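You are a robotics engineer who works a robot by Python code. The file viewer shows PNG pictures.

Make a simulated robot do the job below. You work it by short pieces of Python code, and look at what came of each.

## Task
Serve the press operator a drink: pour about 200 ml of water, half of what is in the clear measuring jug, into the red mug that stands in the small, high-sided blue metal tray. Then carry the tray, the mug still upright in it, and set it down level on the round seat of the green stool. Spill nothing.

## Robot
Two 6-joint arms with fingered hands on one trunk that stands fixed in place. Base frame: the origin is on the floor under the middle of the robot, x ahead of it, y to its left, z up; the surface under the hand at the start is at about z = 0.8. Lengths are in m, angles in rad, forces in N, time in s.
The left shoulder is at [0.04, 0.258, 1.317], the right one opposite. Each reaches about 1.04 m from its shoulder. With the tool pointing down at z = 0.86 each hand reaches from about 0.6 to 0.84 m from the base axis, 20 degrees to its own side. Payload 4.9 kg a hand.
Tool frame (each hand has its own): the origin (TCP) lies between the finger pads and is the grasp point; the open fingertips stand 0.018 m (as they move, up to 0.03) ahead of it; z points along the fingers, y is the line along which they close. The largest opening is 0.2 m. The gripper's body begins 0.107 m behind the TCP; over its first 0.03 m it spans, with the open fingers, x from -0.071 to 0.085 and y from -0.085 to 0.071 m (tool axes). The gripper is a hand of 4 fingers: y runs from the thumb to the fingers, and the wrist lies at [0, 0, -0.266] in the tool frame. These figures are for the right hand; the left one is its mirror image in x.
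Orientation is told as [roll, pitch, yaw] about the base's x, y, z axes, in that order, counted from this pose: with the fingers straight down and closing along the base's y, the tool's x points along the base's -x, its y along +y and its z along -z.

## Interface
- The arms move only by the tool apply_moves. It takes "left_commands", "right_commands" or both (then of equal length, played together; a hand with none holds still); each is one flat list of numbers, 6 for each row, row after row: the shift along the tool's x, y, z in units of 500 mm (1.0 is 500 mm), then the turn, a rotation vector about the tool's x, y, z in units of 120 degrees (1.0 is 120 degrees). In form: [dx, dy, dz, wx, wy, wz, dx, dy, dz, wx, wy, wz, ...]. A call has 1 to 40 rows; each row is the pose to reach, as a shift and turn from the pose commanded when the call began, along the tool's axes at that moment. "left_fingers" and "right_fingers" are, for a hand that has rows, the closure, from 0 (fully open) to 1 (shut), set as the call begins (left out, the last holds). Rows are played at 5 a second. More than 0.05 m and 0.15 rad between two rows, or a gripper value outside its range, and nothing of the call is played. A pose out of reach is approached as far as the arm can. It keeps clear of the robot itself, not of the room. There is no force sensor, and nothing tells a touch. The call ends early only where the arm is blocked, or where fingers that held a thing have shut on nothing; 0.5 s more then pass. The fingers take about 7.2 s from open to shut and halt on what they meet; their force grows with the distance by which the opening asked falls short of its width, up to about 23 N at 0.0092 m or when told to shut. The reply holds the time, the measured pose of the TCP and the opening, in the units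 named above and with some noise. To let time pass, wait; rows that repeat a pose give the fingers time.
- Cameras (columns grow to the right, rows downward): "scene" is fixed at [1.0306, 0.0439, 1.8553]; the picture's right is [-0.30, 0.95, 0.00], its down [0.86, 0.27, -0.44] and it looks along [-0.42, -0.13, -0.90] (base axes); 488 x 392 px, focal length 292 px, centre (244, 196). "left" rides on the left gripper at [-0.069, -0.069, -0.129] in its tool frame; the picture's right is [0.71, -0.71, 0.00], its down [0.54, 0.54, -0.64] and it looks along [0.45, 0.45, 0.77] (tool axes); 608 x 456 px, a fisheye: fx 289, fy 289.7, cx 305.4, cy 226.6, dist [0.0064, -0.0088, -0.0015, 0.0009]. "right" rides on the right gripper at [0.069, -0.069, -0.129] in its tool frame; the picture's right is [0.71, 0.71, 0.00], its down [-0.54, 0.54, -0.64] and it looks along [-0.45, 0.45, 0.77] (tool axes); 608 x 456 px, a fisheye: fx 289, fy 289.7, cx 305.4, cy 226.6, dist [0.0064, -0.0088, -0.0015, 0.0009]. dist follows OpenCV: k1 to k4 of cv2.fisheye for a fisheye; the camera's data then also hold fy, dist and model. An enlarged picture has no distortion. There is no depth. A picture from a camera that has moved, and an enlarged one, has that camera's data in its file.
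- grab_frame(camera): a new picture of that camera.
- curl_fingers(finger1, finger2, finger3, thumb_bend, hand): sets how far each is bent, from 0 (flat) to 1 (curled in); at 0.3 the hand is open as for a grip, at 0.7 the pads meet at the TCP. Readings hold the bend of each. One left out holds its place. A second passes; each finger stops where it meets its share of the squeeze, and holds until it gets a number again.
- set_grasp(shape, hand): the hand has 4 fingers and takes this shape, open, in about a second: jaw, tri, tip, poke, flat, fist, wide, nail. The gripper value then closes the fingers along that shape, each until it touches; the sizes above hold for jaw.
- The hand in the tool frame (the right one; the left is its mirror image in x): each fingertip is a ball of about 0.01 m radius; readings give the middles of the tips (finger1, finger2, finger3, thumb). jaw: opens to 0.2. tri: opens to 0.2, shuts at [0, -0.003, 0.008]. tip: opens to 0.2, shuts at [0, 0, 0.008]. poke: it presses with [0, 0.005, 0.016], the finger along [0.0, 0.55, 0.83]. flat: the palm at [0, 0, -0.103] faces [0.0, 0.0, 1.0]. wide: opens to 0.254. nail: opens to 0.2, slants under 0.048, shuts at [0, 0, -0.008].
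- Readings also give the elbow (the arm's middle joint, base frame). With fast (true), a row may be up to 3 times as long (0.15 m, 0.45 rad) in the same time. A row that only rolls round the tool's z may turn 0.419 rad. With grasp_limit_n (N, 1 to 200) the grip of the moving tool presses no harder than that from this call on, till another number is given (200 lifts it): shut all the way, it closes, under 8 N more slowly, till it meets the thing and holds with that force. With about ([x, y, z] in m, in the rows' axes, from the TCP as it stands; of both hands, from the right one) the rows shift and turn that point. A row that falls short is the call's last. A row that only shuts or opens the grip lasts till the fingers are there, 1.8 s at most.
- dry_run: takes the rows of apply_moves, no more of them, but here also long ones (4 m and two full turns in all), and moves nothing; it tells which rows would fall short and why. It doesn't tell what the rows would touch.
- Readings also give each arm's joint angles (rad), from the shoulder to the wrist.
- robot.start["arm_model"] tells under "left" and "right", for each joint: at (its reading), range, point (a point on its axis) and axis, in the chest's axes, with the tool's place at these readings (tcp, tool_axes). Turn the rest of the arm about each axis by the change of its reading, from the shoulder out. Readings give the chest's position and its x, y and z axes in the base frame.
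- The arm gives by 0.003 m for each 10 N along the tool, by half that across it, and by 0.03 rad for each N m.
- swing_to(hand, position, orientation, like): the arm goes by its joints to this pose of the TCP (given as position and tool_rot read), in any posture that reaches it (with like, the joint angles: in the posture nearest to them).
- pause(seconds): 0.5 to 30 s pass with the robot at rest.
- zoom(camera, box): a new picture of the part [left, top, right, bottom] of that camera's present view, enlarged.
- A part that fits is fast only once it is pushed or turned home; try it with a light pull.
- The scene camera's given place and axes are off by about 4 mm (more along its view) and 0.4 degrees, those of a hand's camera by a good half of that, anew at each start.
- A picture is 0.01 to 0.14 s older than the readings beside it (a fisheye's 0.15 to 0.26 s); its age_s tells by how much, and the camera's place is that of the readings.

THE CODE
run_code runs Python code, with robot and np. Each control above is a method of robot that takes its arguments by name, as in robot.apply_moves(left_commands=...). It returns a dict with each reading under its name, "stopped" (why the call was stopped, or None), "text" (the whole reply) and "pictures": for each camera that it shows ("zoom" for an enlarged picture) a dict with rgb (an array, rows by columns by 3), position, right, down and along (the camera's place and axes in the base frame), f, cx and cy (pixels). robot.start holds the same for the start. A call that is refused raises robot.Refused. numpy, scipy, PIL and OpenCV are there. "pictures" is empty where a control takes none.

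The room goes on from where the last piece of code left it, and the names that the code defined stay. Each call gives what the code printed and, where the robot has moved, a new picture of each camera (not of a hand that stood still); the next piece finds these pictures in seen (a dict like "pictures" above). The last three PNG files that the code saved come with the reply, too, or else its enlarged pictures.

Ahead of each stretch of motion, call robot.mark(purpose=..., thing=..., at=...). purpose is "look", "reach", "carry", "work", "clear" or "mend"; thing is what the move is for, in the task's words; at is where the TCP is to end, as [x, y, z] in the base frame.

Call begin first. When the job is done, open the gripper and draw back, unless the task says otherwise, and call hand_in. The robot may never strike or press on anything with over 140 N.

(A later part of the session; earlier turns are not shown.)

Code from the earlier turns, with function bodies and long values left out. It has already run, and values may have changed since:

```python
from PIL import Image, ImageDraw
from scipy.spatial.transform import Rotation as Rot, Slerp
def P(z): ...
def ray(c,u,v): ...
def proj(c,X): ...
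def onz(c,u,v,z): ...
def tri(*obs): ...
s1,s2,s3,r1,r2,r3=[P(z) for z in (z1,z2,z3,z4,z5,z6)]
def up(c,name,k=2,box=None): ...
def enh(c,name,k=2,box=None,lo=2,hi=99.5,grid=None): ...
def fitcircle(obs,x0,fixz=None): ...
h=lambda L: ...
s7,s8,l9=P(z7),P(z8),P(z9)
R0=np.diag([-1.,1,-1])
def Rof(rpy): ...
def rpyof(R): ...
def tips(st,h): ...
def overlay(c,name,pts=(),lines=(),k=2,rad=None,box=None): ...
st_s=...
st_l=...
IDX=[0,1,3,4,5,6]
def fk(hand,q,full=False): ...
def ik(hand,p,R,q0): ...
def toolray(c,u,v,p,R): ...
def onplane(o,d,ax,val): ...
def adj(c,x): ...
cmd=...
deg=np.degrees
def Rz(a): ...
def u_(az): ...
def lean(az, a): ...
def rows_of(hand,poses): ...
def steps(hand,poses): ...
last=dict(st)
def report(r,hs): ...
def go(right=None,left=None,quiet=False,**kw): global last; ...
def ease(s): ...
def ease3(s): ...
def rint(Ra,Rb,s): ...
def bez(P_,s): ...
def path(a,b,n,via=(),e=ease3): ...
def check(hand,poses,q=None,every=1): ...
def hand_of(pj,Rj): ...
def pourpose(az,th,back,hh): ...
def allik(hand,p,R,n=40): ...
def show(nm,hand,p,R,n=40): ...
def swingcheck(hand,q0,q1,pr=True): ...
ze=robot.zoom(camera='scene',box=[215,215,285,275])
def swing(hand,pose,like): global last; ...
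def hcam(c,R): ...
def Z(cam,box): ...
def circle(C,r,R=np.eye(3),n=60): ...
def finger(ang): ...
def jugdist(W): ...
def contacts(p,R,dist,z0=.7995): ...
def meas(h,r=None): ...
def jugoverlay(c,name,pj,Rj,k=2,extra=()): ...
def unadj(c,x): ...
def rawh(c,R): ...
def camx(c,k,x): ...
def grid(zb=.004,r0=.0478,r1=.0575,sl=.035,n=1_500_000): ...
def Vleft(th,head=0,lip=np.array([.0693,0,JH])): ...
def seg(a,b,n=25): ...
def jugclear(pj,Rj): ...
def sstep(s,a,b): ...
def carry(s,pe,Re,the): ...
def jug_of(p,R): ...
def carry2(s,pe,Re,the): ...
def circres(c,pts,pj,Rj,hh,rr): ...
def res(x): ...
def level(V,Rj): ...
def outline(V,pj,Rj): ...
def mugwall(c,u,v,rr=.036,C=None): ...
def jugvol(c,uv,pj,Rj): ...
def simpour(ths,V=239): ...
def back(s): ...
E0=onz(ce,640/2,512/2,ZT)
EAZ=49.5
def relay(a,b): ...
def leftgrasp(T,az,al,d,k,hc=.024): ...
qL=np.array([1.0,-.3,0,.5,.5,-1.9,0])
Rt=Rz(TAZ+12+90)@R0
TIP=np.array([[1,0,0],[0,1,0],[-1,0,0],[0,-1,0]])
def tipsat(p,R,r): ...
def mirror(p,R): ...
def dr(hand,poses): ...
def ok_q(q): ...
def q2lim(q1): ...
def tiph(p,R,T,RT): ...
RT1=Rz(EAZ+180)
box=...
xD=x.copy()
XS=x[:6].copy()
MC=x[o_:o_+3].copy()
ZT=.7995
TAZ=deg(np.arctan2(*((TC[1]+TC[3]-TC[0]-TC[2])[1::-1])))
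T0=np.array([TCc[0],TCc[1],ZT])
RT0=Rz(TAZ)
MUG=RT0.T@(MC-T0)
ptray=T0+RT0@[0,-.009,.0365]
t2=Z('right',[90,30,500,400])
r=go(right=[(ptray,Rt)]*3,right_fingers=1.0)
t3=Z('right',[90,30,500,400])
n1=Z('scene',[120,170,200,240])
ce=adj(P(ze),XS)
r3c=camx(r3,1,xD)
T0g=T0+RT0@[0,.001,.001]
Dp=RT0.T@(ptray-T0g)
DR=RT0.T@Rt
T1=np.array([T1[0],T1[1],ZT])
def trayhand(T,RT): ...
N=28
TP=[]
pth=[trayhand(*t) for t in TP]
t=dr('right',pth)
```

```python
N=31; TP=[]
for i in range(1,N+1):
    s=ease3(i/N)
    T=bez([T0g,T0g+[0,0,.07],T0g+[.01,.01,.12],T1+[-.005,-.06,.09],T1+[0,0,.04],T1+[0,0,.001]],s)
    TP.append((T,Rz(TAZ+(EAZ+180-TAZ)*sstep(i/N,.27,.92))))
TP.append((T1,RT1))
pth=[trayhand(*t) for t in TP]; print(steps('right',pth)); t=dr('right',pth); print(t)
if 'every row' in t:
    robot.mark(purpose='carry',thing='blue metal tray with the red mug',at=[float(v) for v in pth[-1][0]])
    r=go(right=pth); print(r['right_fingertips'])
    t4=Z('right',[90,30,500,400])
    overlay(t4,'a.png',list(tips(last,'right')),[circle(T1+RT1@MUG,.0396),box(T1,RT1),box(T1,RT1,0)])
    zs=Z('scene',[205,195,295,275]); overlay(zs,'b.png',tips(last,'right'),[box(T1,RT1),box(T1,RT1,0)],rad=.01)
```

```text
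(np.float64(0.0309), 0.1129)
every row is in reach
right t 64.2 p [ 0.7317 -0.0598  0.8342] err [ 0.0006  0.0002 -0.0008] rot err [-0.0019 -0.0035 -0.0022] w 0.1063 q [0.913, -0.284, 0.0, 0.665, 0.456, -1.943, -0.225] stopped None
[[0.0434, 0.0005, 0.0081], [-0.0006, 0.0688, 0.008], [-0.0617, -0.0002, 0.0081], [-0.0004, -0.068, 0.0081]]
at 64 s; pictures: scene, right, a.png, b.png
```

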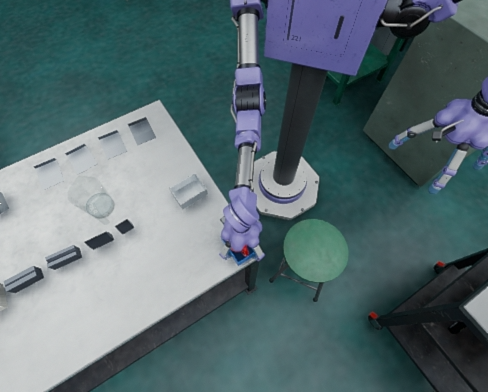

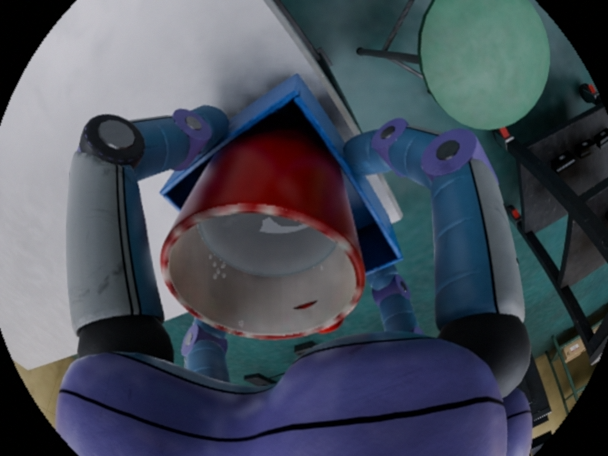

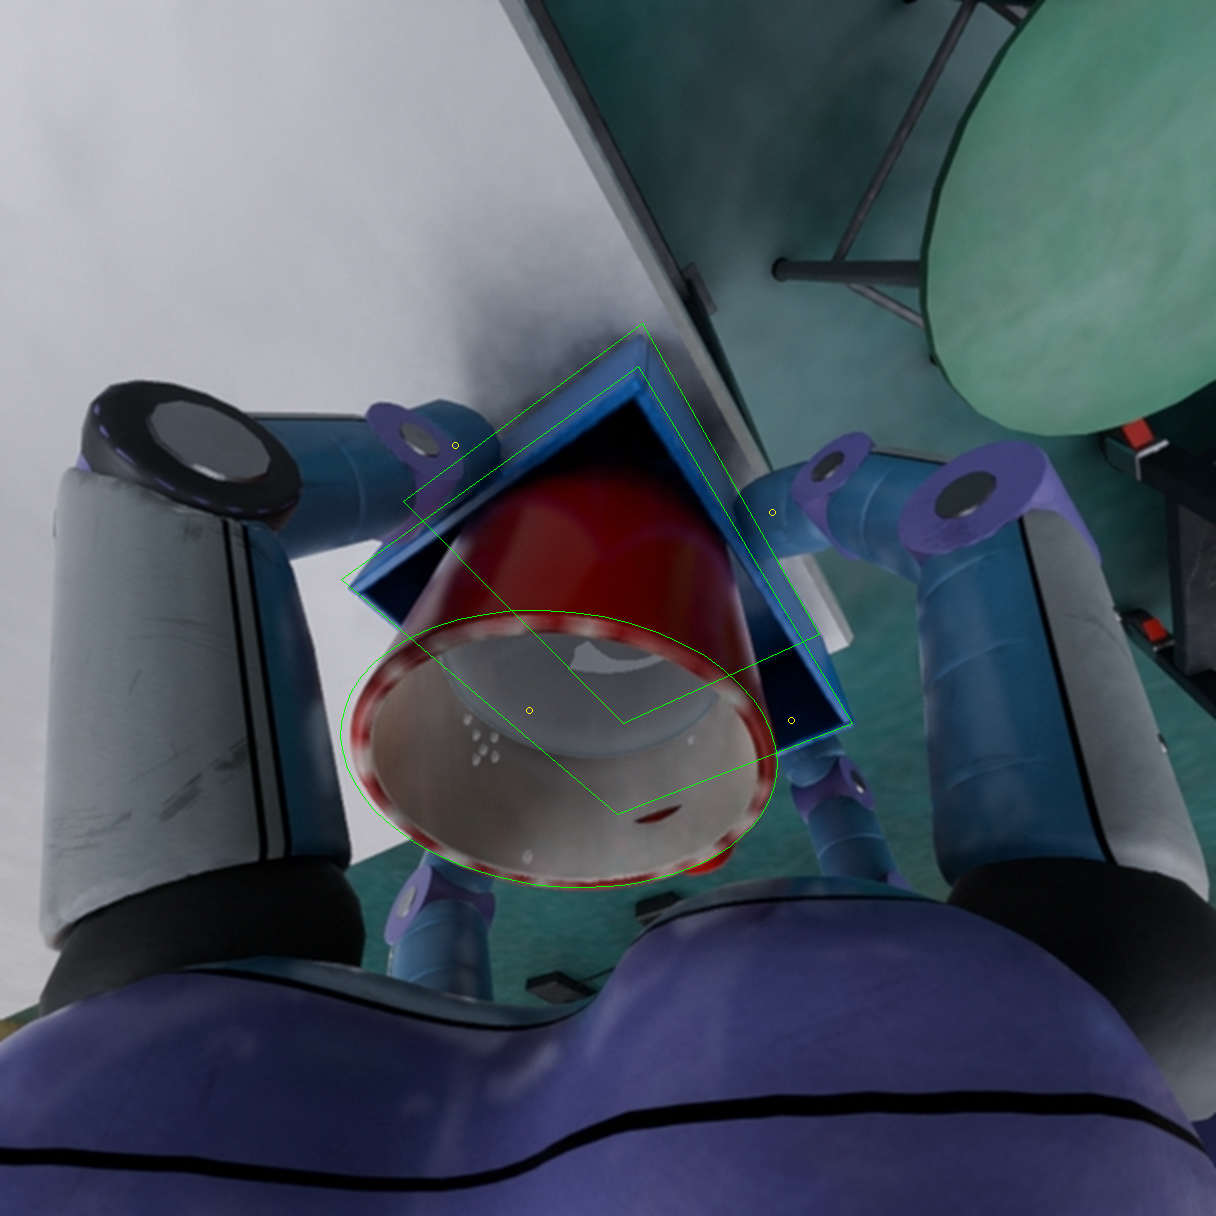

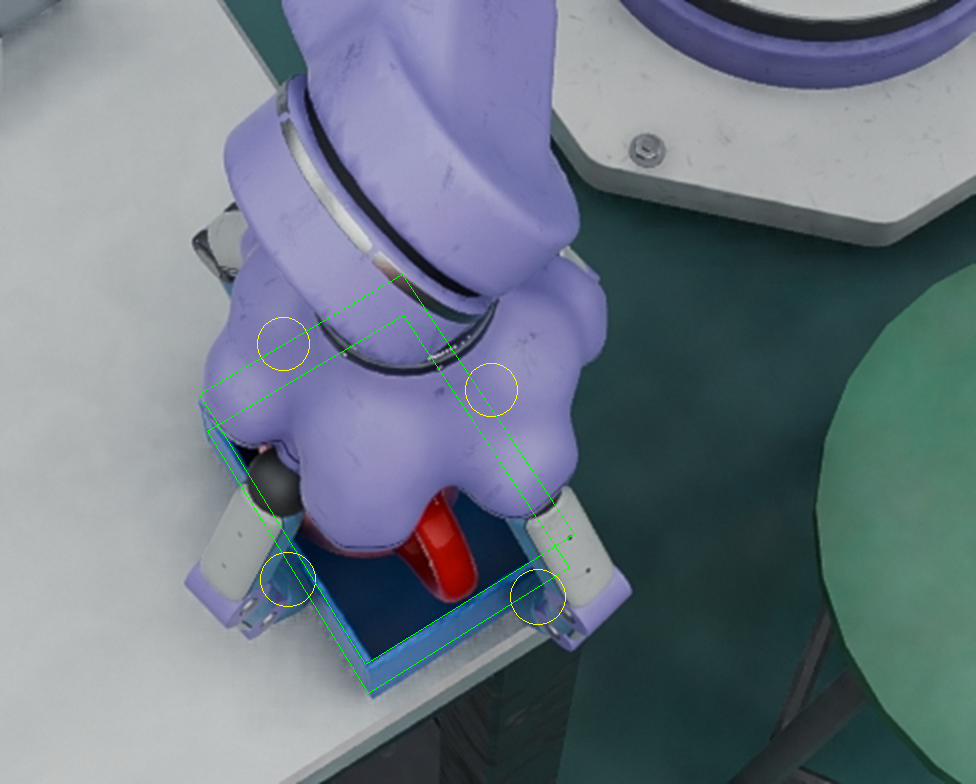

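```python
sr=Z('right',[400,0,570,145]); up(sr,'c.png',2)
pA,RA=cmd['right']; pH=np.array([.55,-.42,1.0]); RH=lean(170,15)@Rz(-12)@RA
N=19; pth=[]
for i in range(1,N+1):
    s=ease3(i/N)
    pth.append((bez([pA,pA+[0,0,.09],pA+[0,0,.16],pA+[-.02,-.06,.19],pH+[.04,.08,0],pH],s),rint(RA,RH,sstep(s,.35,1))))
def mugclear(p,R,r,C):
    W=tipsat(p,R,r)-C; return float((np.hypot(np.maximum(np.hypot(W[:,0],W[:,1])-.0396,0),np.maximum(W[:,2],0))-.01).min())
cl=[round(mugclear(p,R,.084,T1+RT1@MUG),3) for p,R in pth]; print(cl,steps('right',pth)); t=dr('right',pth); print(t)
if 'every row' in t and min(cl)>.008 and steps('right',pth)[0]<.05:
    robot.mark(purpose='clear',thing='blue metal tray',at=[float(v) for v in pH])
    r=go(right=[(pA,RA)],right_fingers=.26); print(r['right_fingertips'])
    if min(np.hypot(*np.array(r['right_fingertips'])[:,:2].T)-[.055,.075,.07,.075])>0:
        r=go(right=pth)
        zs=Z('scene',[210,205,285,272]); overlay(zs,'b.png',[],[box(T1,RT1),box(T1,RT1,0),circle(T1+RT1@MUG,.0396)],k=3)
```

```text
[0.016, 0.016, 0.016, 0.017, 0.019, 0.031, 0.049, 0.057, 0.068, 0.08, 0.089, 0.107, 0.14, 0.177, 0.212, 0.24, 0.259, 0.27, 0.273] (np.float64(0.0514), 0.0578)
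right hand would fall short: row 11, 12, 13, 14, 15, 16, 17, 18, 19 (row 11: joint 5 at its end (1 is at the shoulder); short by 0.044 m and 0.052 rad; another posture of the arm reaches the last pose)
at 64 s; pictures: scene, c.png
```

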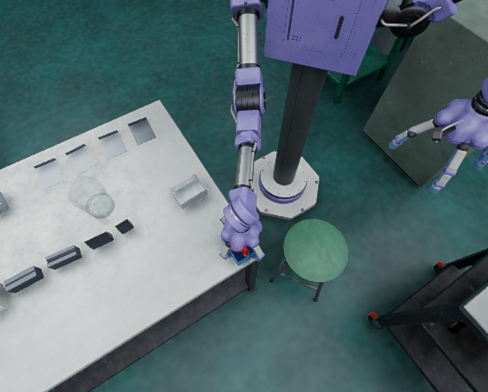

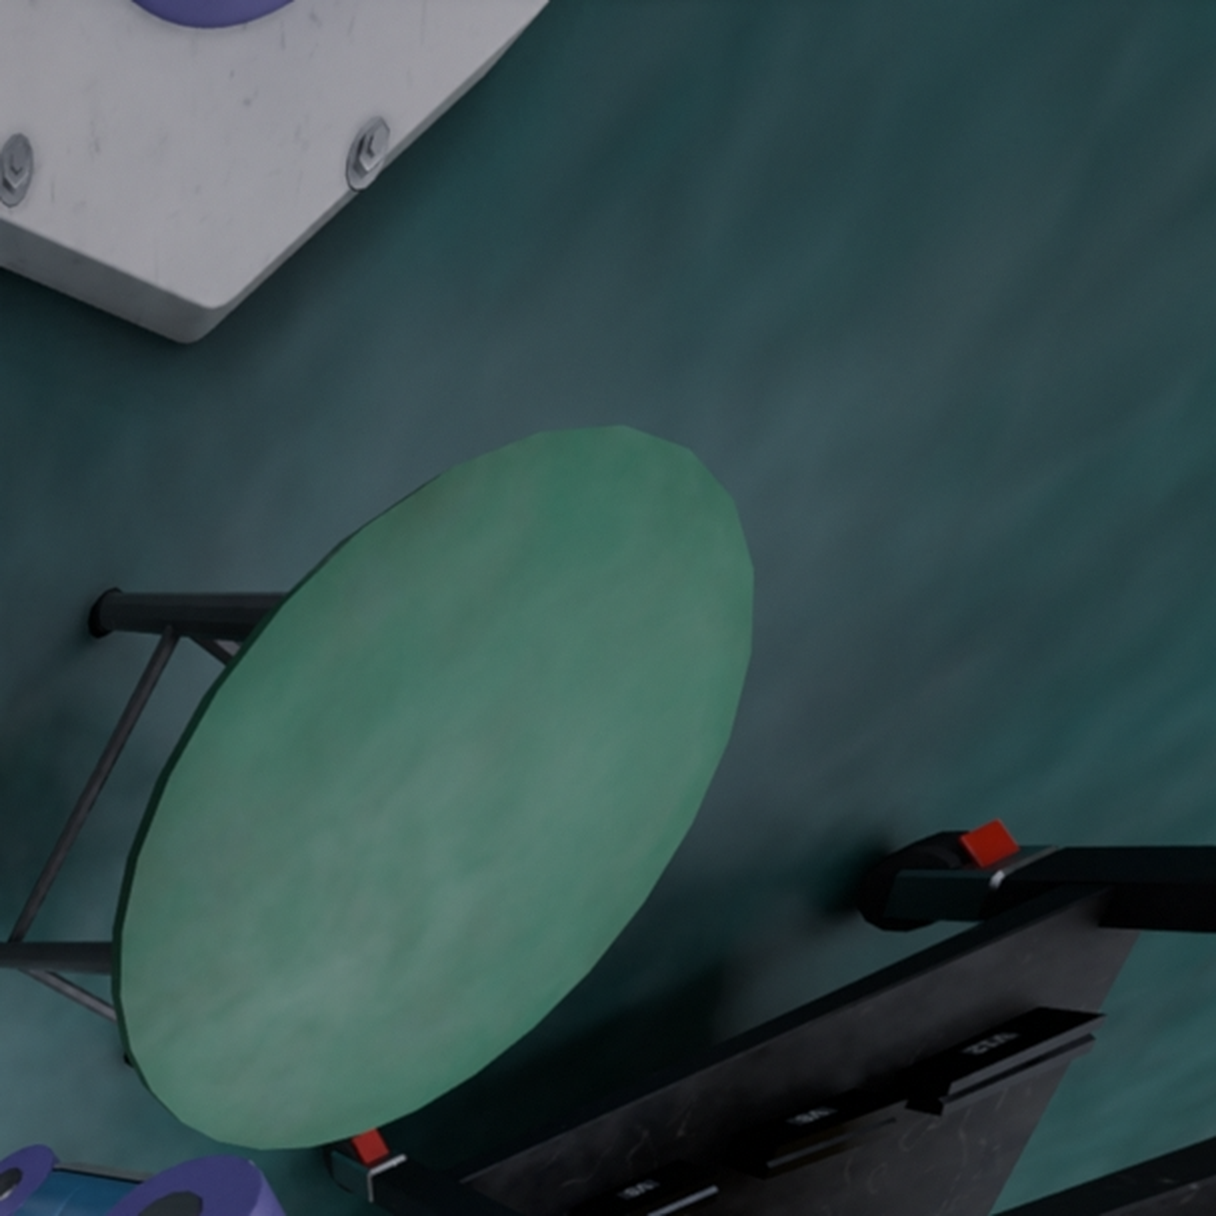

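```python
st_r=h([(540,432),(625,425),(690,448),(734,498),(753,570),(750,654),(729,741),(693,826),(645,905),(590,972),(531,1031),(472,1077),(413,1113),(305,1148),(258,1149),(215,1140),(180,1121),(130,1048),(121,935),(137,860),(170,778),(218,692),(286,601),(365,525),(451,468)])
print(fitcircle([(adj(s3,XS),st_s),(l9,st_l),(sr,st_r)],[.54,.26,.45,.16]),fitcircle([(l9,st_l),(sr,st_r)],[.54,.26,.45,.16]),fitcircle([(adj(s3,XS),st_s),(sr,st_r)],[.54,.26,.45,.16]))
pH=np.array([.69,-.42,.99]); RH=lean(170,22)@Rz(-12)@RA
N=19; pth=[]
for i in range(1,N+1):
    s=ease3(i/N)
    pth.append((bez([pA,pA+[0,0,.09],pA+[0,0,.15],pA+[0,-.06,.16],pH+[.02,.09,0],pH],s),rint(RA,RH,sstep(s,.3,1))))
cl=[round(mugclear(p,R,.084,T1+RT1@MUG),3) for p,R in pth]; print(cl,steps('right',pth)); t=dr('right',pth); print(t)
if 'every row' in t and min(cl)>.008 and steps('right',pth)[0]<.05:
    robot.mark(purpose='clear',thing='blue metal tray',at=[float(v) for v in pH])
    r=go(right=[(pA,RA)],right_fingers=.26); print(r['right_fingertips'])
    if min(np.hypot(*np.array(r['right_fingertips'])[:,:2].T)-[.055,.075,.07,.075])>0:
        r=go(right=pth)
        zs=Z('scene',[210,205,285,272]); overlay(zs,'b.png',[],[box(T1,RT1),box(T1,RT1,0),circle(T1+RT1@MUG,.0396)],k=3)
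```

```text
(array([0.5446, 0.2612, 0.4503, 0.1603]), np.float64(0.0014409299848142166)) (array([0.5445, 0.2616, 0.4498, 0.1604]), np.float64(0.0014792519648385747)) (array([0.5462, 0.26  , 0.4529, 0.1594]), np.float64(0.0008975054167697798))
[0.016, 0.016, 0.016, 0.017, 0.019, 0.027, 0.045, 0.052, 0.058, 0.065, 0.077, 0.096, 0.125, 0.159, 0.191, 0.216, 0.234, 0.245, 0.248] (np.float64(0.0455), 0.0703)
every row is in reach
right t 65.6 p [ 0.7323 -0.0599  0.8349] err [ 0.0012  0.0001 -0.0001] rot err [-0.0046 -0.0044 -0.0022] w 0.1493 q [0.913, -0.284, 0.0, 0.66, 0.452, -1.937, -0.227] stopped None
[[0.0841, -0.0006, 0.0085], [-0.0004, 0.085, 0.0077], [-0.0838, -0.0005, 0.0082], [-0.0001, -0.0835, 0.0081]]
right t 69.7 p [ 0.6884 -0.42    0.9911] err [-0.0016  0.      0.0011] rot err [-0.0018  0.0051  0.0019] w 0.1492 q [0.545, 0.387, 0.0, 1.628, 1.134, -2.251, -0.072] stopped None
at 70 s; pictures: scene, right, b.png
```

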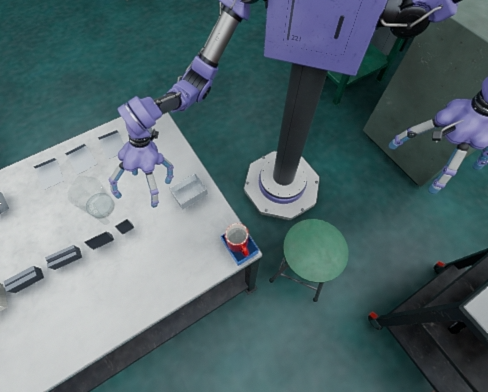

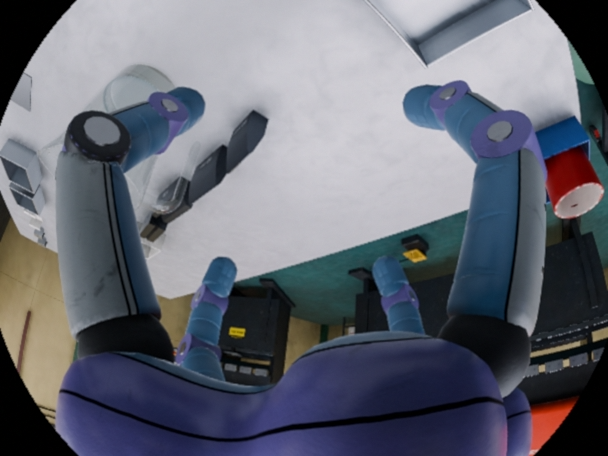

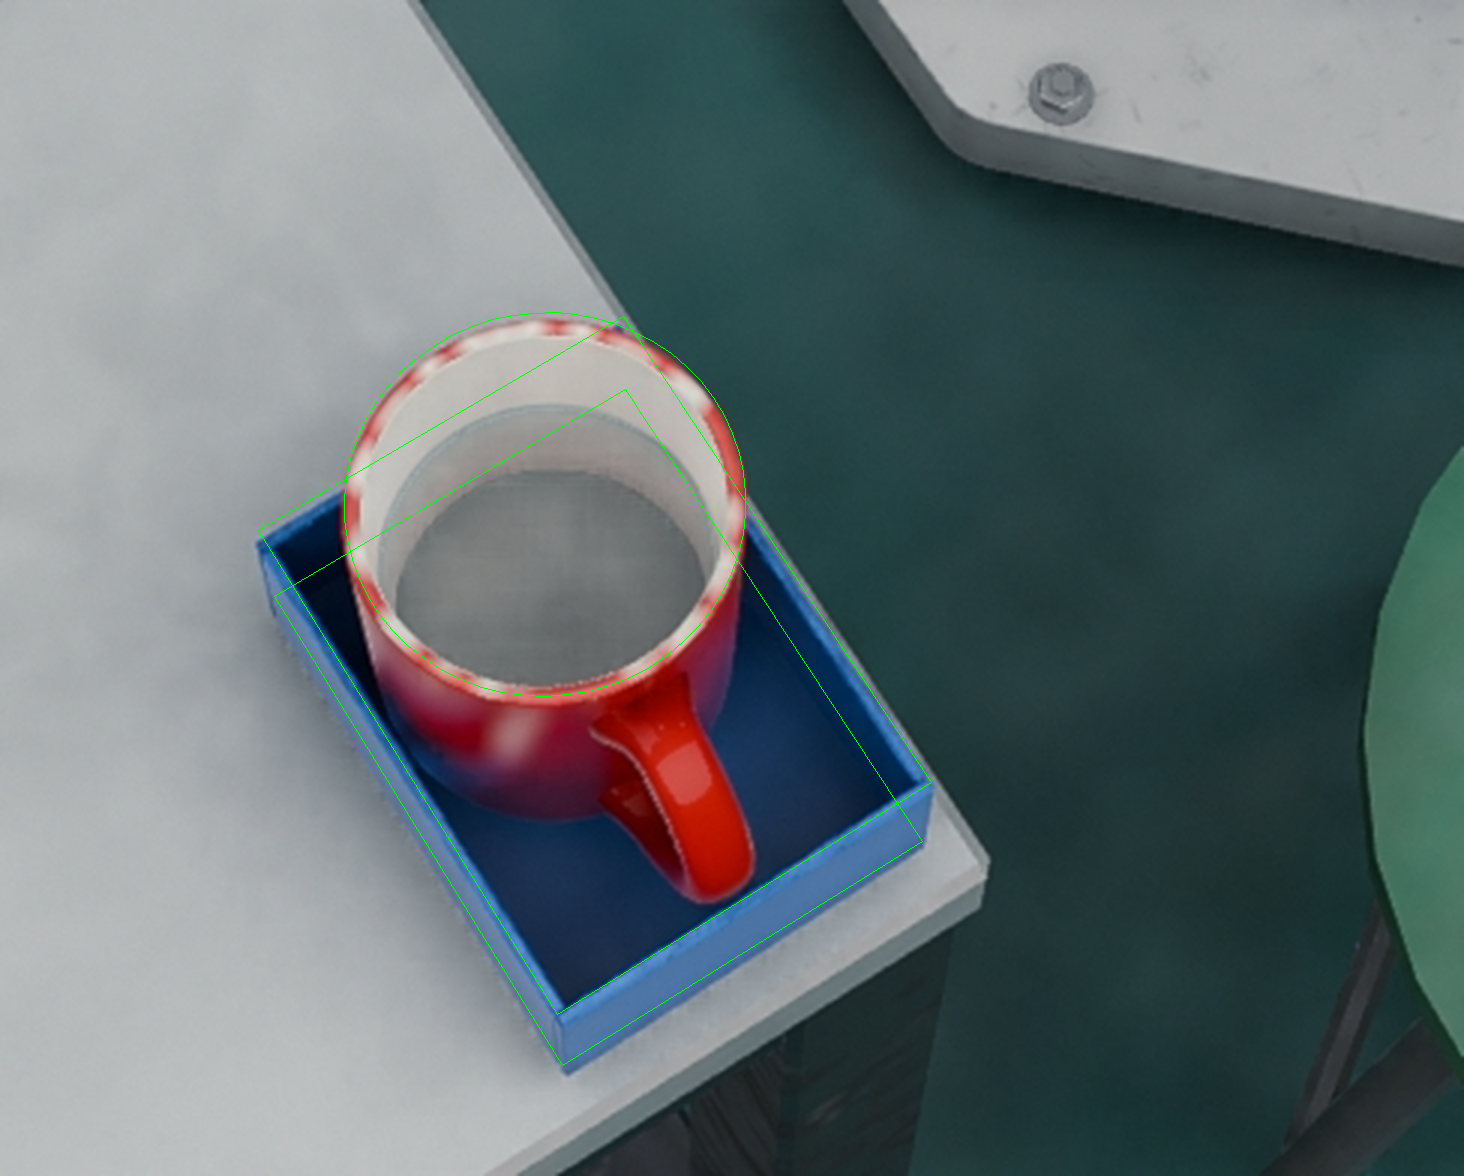

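```python
cs=np.array([onz(zs,u/3,v/3,ZT+.045) for u,v in[(257,543),(559,1021),(932,785)]]); print((cs-T1)@RT1)
T1m=(cs[0]+cs[2])/2-[0,0,.045]; A1z=deg(np.arctan2(*(cs[0]-cs[1])[1::-1]))%360; print(T1m,A1z,deg(np.arctan2(*(cs[1]-cs[2])[1::-1]))%360-90)
pl,Rl=leftgrasp(T1m,98,10,.025,-2,hc=.0225); pu,Ru=leftgrasp(T1m+[.010,.004,.10],94,13,.025,-2,hc=.0225)
q,e=ik('left',pl,Rl,qL); print(q,q[1]-q2lim(q[0]),tiph(pl,Rl,T1m,Rz(A1z)))
swl=(np.array([.72,.07,1.09]),lean(130,18)@Rz(EAZ-180)@R0)
qs,e=ik('left',*swl,qL); print(qs,e)
robot.mark(purpose='reach',thing='blue metal tray',at=[float(v) for v in pl])
if e<1e-4:
    try: r=swing('left',swl,qs)
    except robot.Refused as ex: print('refused',ex)
```

```text
[[ 0.0572  0.0462  0.045 ]
 [-0.0607  0.0449  0.045 ]
 [-0.0599 -0.0443  0.045 ]]
[ 0.7403 -0.0661  0.7995] 230.15225432527544 229.97250963961739
[ 1.0383 -0.3419  0.      0.3964  0.4878 -1.6606  0.087 ] 0.018576368445331393 [(0.053, -0.018, 0.016), (0.074, -0.017, 0.032), (0.087, -0.02, 0.032), (0.036, -0.017, 0.018)]
[ 0.8889 -0.26    0.      1.363   1.215  -2.7308  0.6742] 1.7239631653020662e-08
left t 79.2 p [0.7195 0.0708 1.0903] err [-0.0005  0.0008  0.0003] rot err [-0.0005 -0.0021 -0.0023] w 0.2 q [0.888, -0.26, 0.0, 1.367, 1.213, -2.728, 0.668] stopped None
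at 79 s; pictures: scene, left
```

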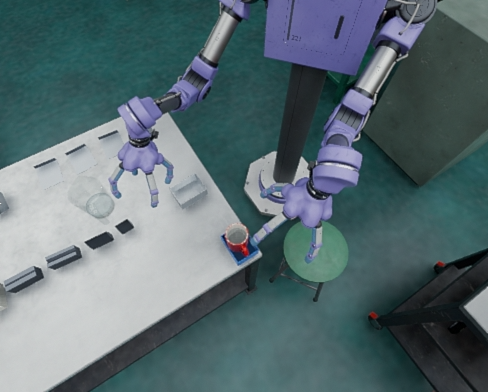

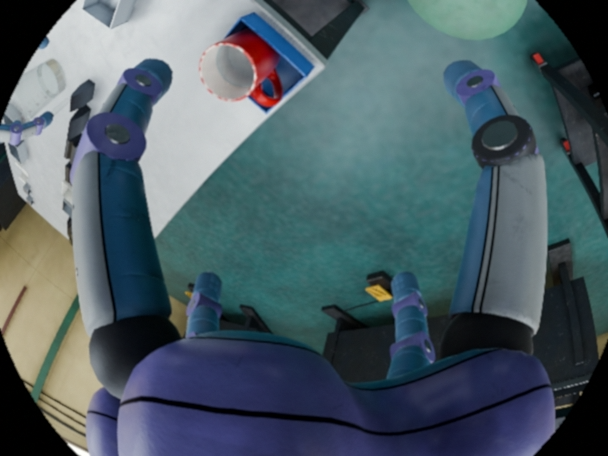

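```python
RT1m=Rz(230.0); MC1=T1m+RT1m@MUG
l1=Z('left',[185,5,335,125]); overlay(l1,'a.png',[],[box(T1m,RT1m),box(T1m,RT1m,0),circle(MC1,.0396)])
pA,RA=cmd['left']
Rmid=Ru
def approach(s):
    p=bez([pA,pA+[.02,-.06,-.06],pl+[.012,.0,.12],pl+[.004,.002,.06],pl],s)
    R=rint(rint(RA,Rmid,min(1,s*1.6)),Rl,sstep(s,.45,1)); return p,R
N=16; pth=[approach(ease3(i/N)) for i in range(1,N+1)]
def fingerpts(p,R,r):
    Q=np.array([[.057,-.107],[.094,-.057],[np.interp(r,[.061,.088,.11],[.078,.095,.106]),-.016],[r,.008]]); t=np.linspace(0,3,19)
    Q=np.c_[np.interp(t,range(4),Q[:,0]),np.interp(t,range(4),Q[:,1])]
    return np.concatenate([p+(np.outer(Q[:,0],d)+np.outer(Q[:,1],[0,0,1]))@R.T for d in TIP])
def trayclear(W,T,RT):
    L=(W-T)@RT; dt=np.linalg.norm(L-np.clip(L,[-.0594,-.0445,0],[.0594,.0445,.045]),axis=1)
    dh=np.linalg.norm(L-np.clip(L,[-.056,-.008,0],[0,.008,.088]),axis=1); M=L-MUG
    dm=np.hypot(np.maximum(np.hypot(M[:,0],M[:,1])-.0396,0),np.maximum(M[:,2],0))
    return [round(float(v-.011),3) for v in(dt.min(),dh.min(),dm.min(),L[:,2].min())]
q=np.array(last['left_joint angles'])
for p,R in pth:
    q,e=ik('left',p,R,q); print(p,np.round(q[IDX],2),'m %.3f'%(q[1]-q2lim(q[0])),trayclear(fingerpts(p,R,.1),T1m,RT1m))
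print(steps('left',pth),dr('left',pth))
```

```text
[0.7209 0.0673 1.0873] [ 0.89 -0.26  1.35  1.2  -2.71  0.66] m 0.067 [0.236, 0.207, 0.185, 0.239]
[0.7233 0.0598 1.0795] [ 0.89 -0.27  1.32  1.15 -2.66  0.62] m 0.057 [0.227, 0.198, 0.176, 0.232]
[0.7268 0.0485 1.0669] [ 0.89 -0.29  1.28  1.08 -2.6   0.57] m 0.044 [0.214, 0.184, 0.162, 0.22]
[0.7308 0.0346 1.0501] [ 0.9  -0.3   1.22  1.   -2.51  0.51] m 0.030 [0.197, 0.166, 0.145, 0.205]
[0.7347 0.0194 1.0297] [ 0.91 -0.32  1.14  0.93 -2.42  0.46] m 0.018 [0.176, 0.146, 0.124, 0.186]
[0.7381 0.0044 1.0065] [ 0.92 -0.33  1.06  0.86 -2.33  0.4 ] m 0.009 [0.153, 0.126, 0.102, 0.165]
[ 0.7406 -0.009   0.9816] [ 0.94 -0.33  0.96  0.81 -2.23  0.35] m 0.006 [0.129, 0.105, 0.078, 0.142]
[ 0.742  -0.0201  0.9562] [ 0.96 -0.34  0.85  0.76 -2.14  0.31] m 0.009 [0.106, 0.082, 0.055, 0.119]
[ 0.7423 -0.0283  0.9313] [ 0.99 -0.34  0.73  0.71 -2.05  0.26] m 0.014 [0.083, 0.065, 0.033, 0.097]
[ 0.7418 -0.0337  0.9078] [ 1.   -0.34  0.65  0.65 -1.96  0.22] m 0.012 [0.06, 0.057, 0.016, 0.075]
[ 0.7407 -0.0369  0.8864] [ 1.   -0.35  0.6   0.6  -1.89  0.18] m 0.009 [0.04, 0.054, 0.012, 0.054]
[ 0.7395 -0.0385  0.8676] [ 1.01 -0.35  0.54  0.56 -1.82  0.15] m 0.008 [0.023, 0.052, 0.013, 0.036]
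[ 0.7383 -0.0392  0.8521] [ 1.02 -0.35  0.49  0.53 -1.76  0.13] m 0.010 [0.014, 0.051, 0.011, 0.02]
[ 0.7374 -0.0396  0.8402] [ 1.02 -0.34  0.45  0.5  -1.71  0.11] m 0.014 [0.011, 0.046, 0.009, 0.009]
[ 0.7368 -0.0399  0.8326] [ 1.03 -0.34  0.41  0.49 -1.67  0.09] m 0.017 [0.011, 0.04, 0.005, 0.001]
[ 0.7367 -0.04    0.8299] [ 1.04 -0.34  0.4   0.49 -1.66  0.09] m 0.019 [0.011, 0.038, 0.004, -0.002]
(np.float64(0.0284), 0.029) every row is in reach
at 79 s; pictures: scene, a.png
```

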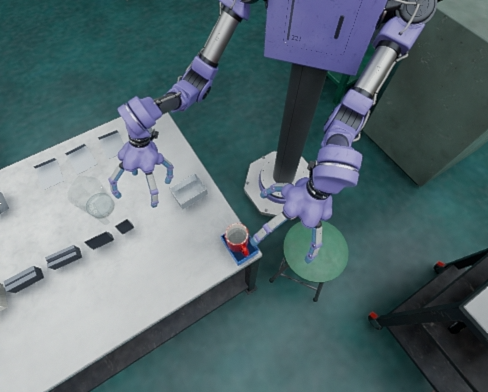

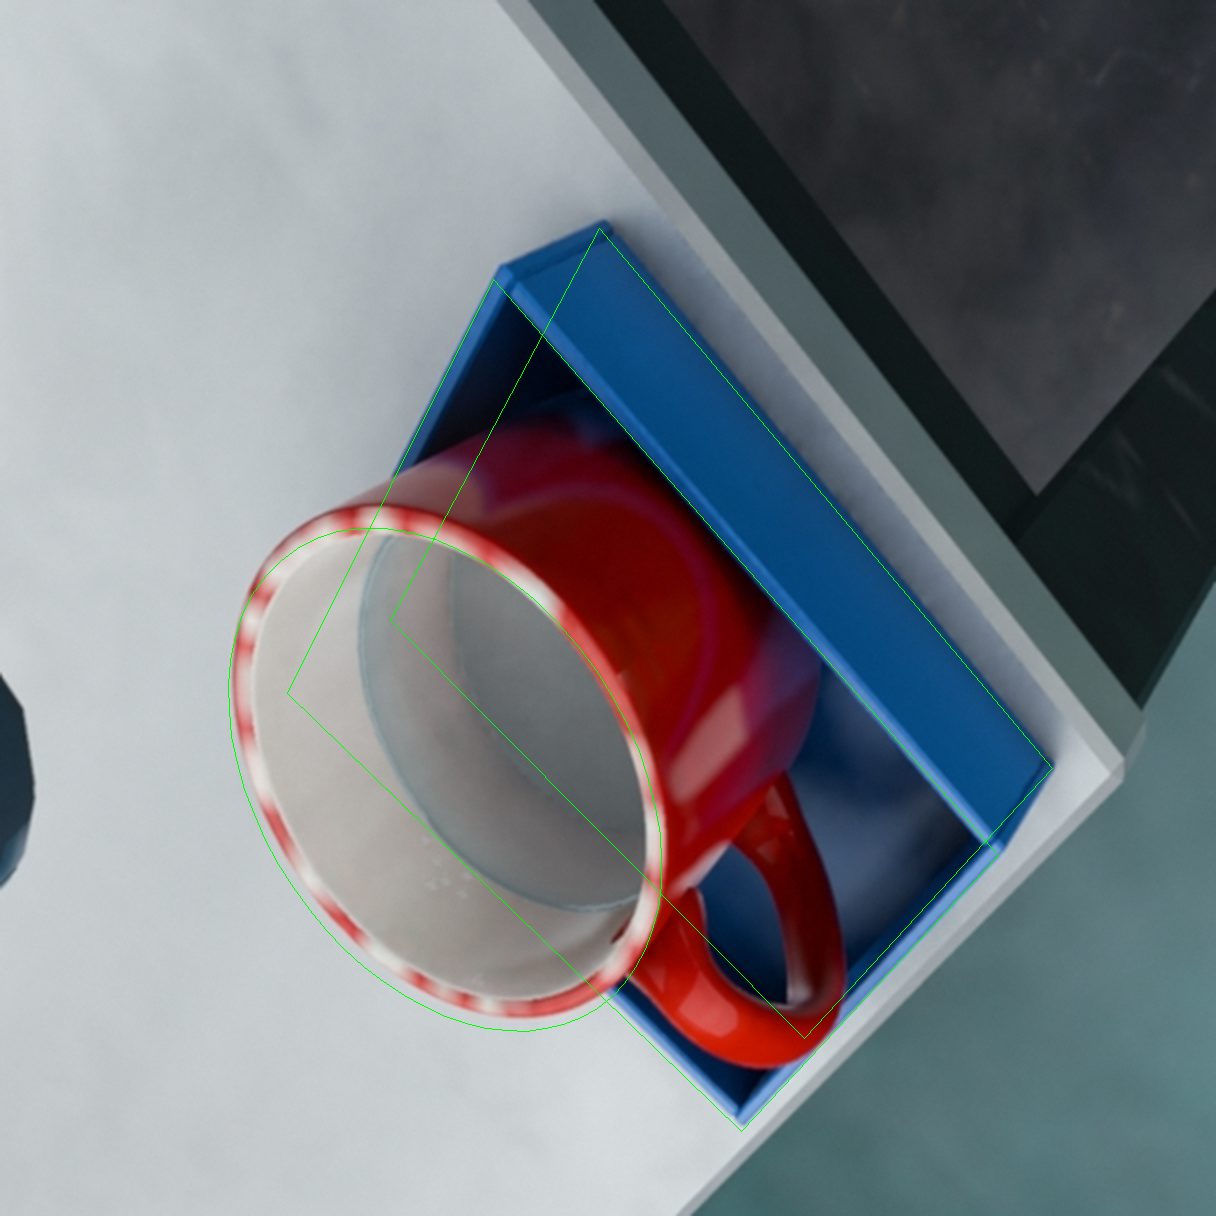

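```python
pl,Rl=leftgrasp(T1m+[-.0007,0,0],98,10,.025,-2-5/90,hc=.0235); pu,Ru=leftgrasp(T1m+[.010,.004,.10],94,13.5,.025,-2-4/90)
Rmid=Ru
N=17; pth=[approach(ease3(i/N)) for i in range(1,N+1)]
C_=np.array([trayclear(fingerpts(p,R,.1),T1m,RT1m) for p,R in pth]); print(C_.min(0),tiph(pl,Rl,T1m,RT1m))
t=dr('left',pth); print(steps('left',pth),t)
if 'every row' in t and C_.min(0)[:3].min()>.006:
    robot.mark(purpose='reach',thing='blue metal tray',at=[float(v) for v in pl])
    r=go(left=pth,left_fingers=.11); print(r['left_fingertips'])
    l2=Z('left',[90,30,500,400]); overlay(l2,'a.png',list(tips(last,'left')),[box(T1m,RT1m),box(T1m,RT1m,0),circle(MC1,.0396)])
    zs2=Z('scene',[205,205,295,285]); overlay(zs2,'b.png',tips(last,'left'),[box(T1m,RT1m)],rad=.01)
    zr=Z('right',[520,90,608,230]); overlay(zr,'c.png',tips(last,'left'),[box(T1m,RT1m),circle(MC1,.0396)])
```

```text
[ 0.011  0.039  0.008 -0.001] [(0.054, -0.014, 0.018), (0.075, -0.01, 0.034), (0.087, -0.028, 0.032), (0.036, -0.019, 0.018)]
(np.float64(0.0265), 0.0293) every row is in reach
left t 83.0 p [ 0.7356 -0.0407  0.8306] err [-0.0004 -0.0007 -0.0003] rot err [-0.0019 -0.0011  0.0015] w 0.1757 q [1.021, -0.344, 0.0, 0.431, 0.494, -1.682, 0.009] stopped None
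[[-0.0991, -0.0003, 0.0075], [0.0008, 0.0988, 0.0079], [0.0979, -0.0002, 0.0079], [0.0002, -0.0991, 0.0081]]
at 83 s; pictures: scene, left, a.png, b.png, c.png
```

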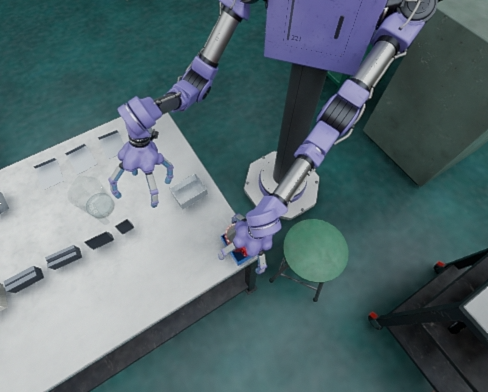

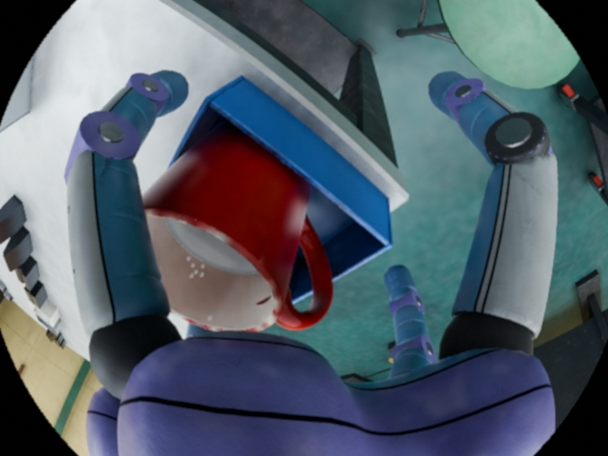

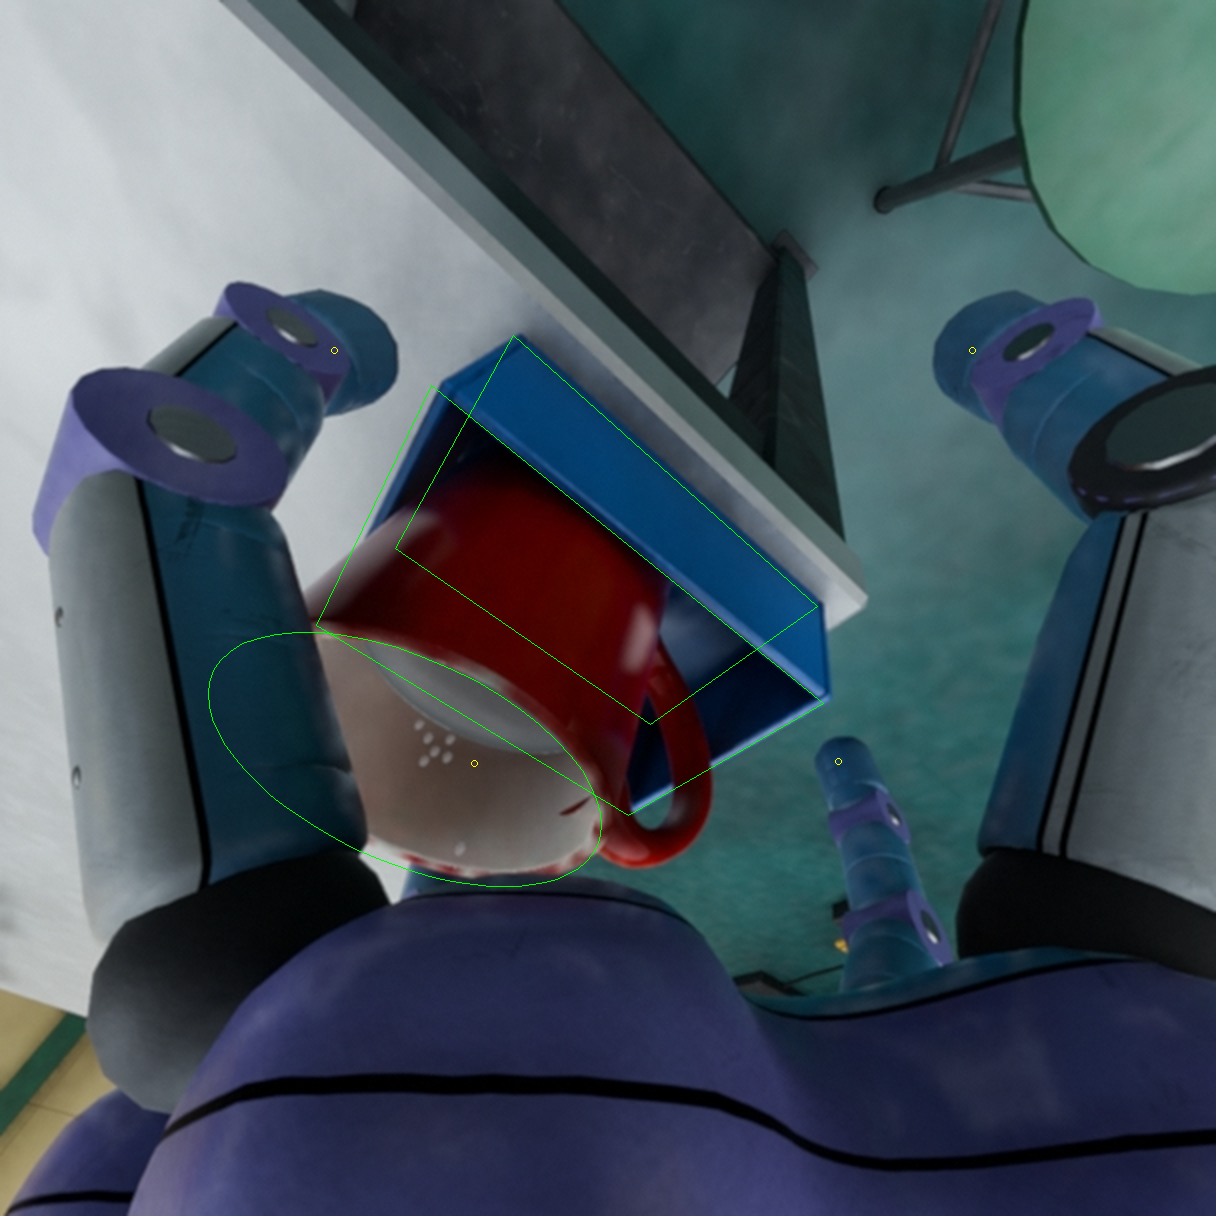

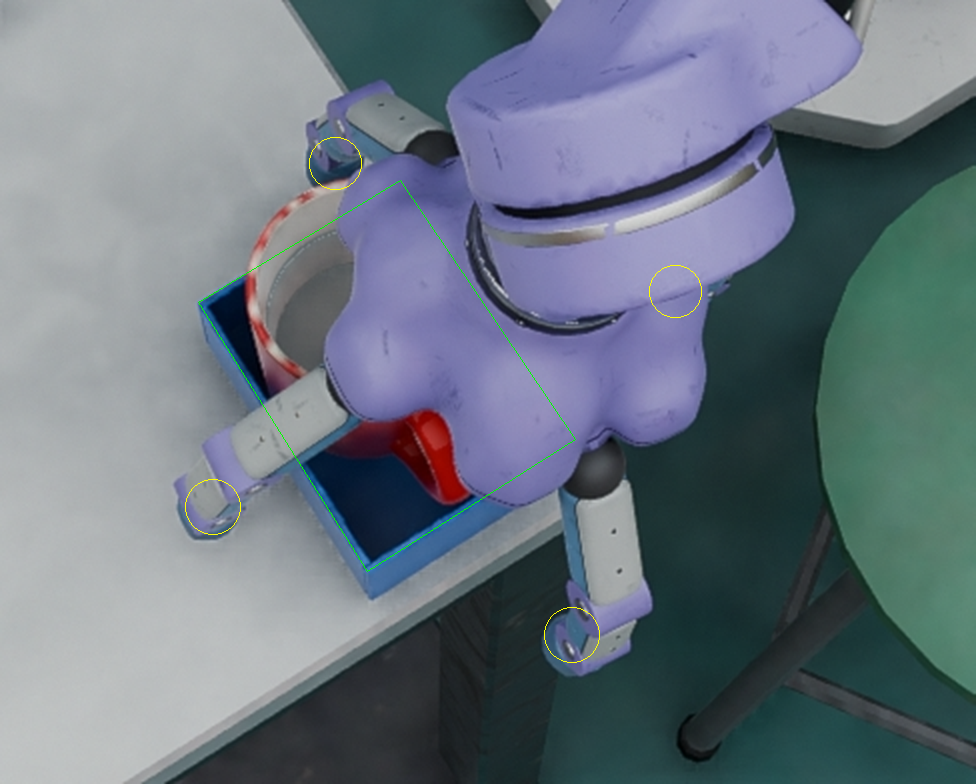

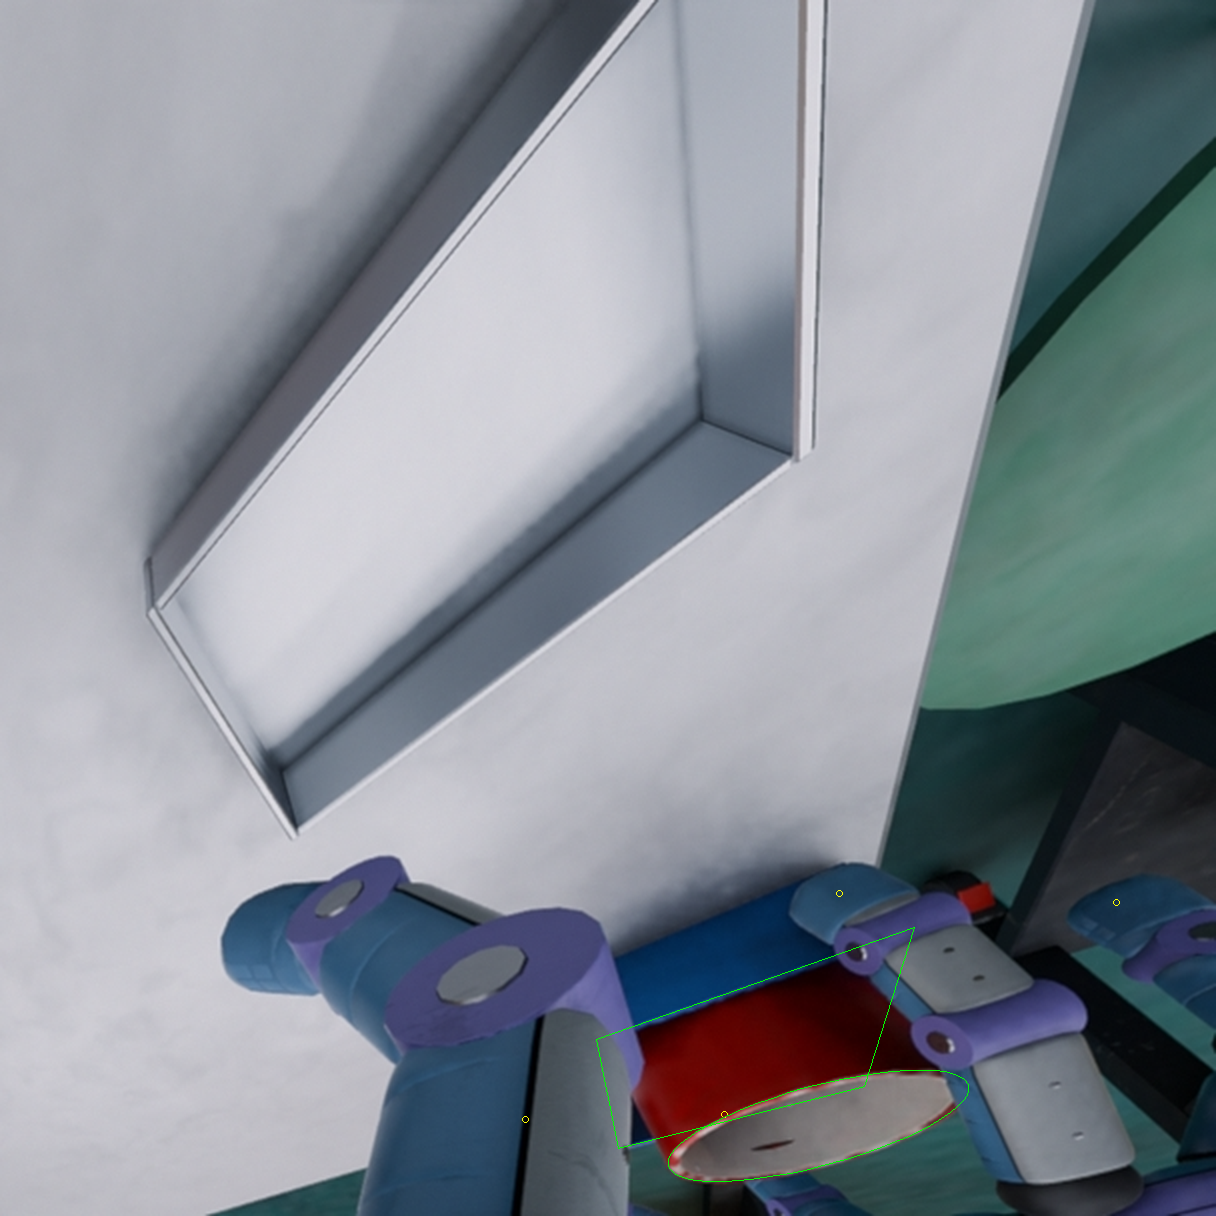

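```python
r=go(left=[(pl,Rl)]*12,left_fingers=1.0); print(r['left_fingertips'],r['left_bend']); print((tips(last,'left')-T1m)@RT1m)
l3=Z('left',[90,30,500,400]); overlay(l3,'a.png',list(tips(last,'left')),[box(T1m,RT1m),box(T1m,RT1m,0),circle(MC1,.0396)])
zs2=Z('scene',[205,205,295,285]); overlay(zs2,'b.png',tips(last,'left'),[box(T1m,RT1m)],rad=.01)
```

```text
left t 90.3 p [ 0.7354 -0.0411  0.8302] err [-0.0006 -0.0011 -0.0007] rot err [-0.0019 -0.0011  0.0015] w 0.0863 q [1.021, -0.344, 0.0, 0.431, 0.492, -1.681, 0.009] stopped None
[[-0.0829, -0.0003, 0.0079], [0.0004, 0.0708, 0.0079], [0.051, 0.0007, 0.0081], [-0.0003, -0.0341, 0.0074]] [0.41, 0.46, 0.54, 0.59]
[[ 0.067  -0.0275  0.0315]
 [-0.0093  0.0511  0.0329]
 [-0.0654 -0.0129  0.0175]
 [-0.0177 -0.0525  0.0186]]
at 90 s; pictures: scene, left, a.png, b.png
```

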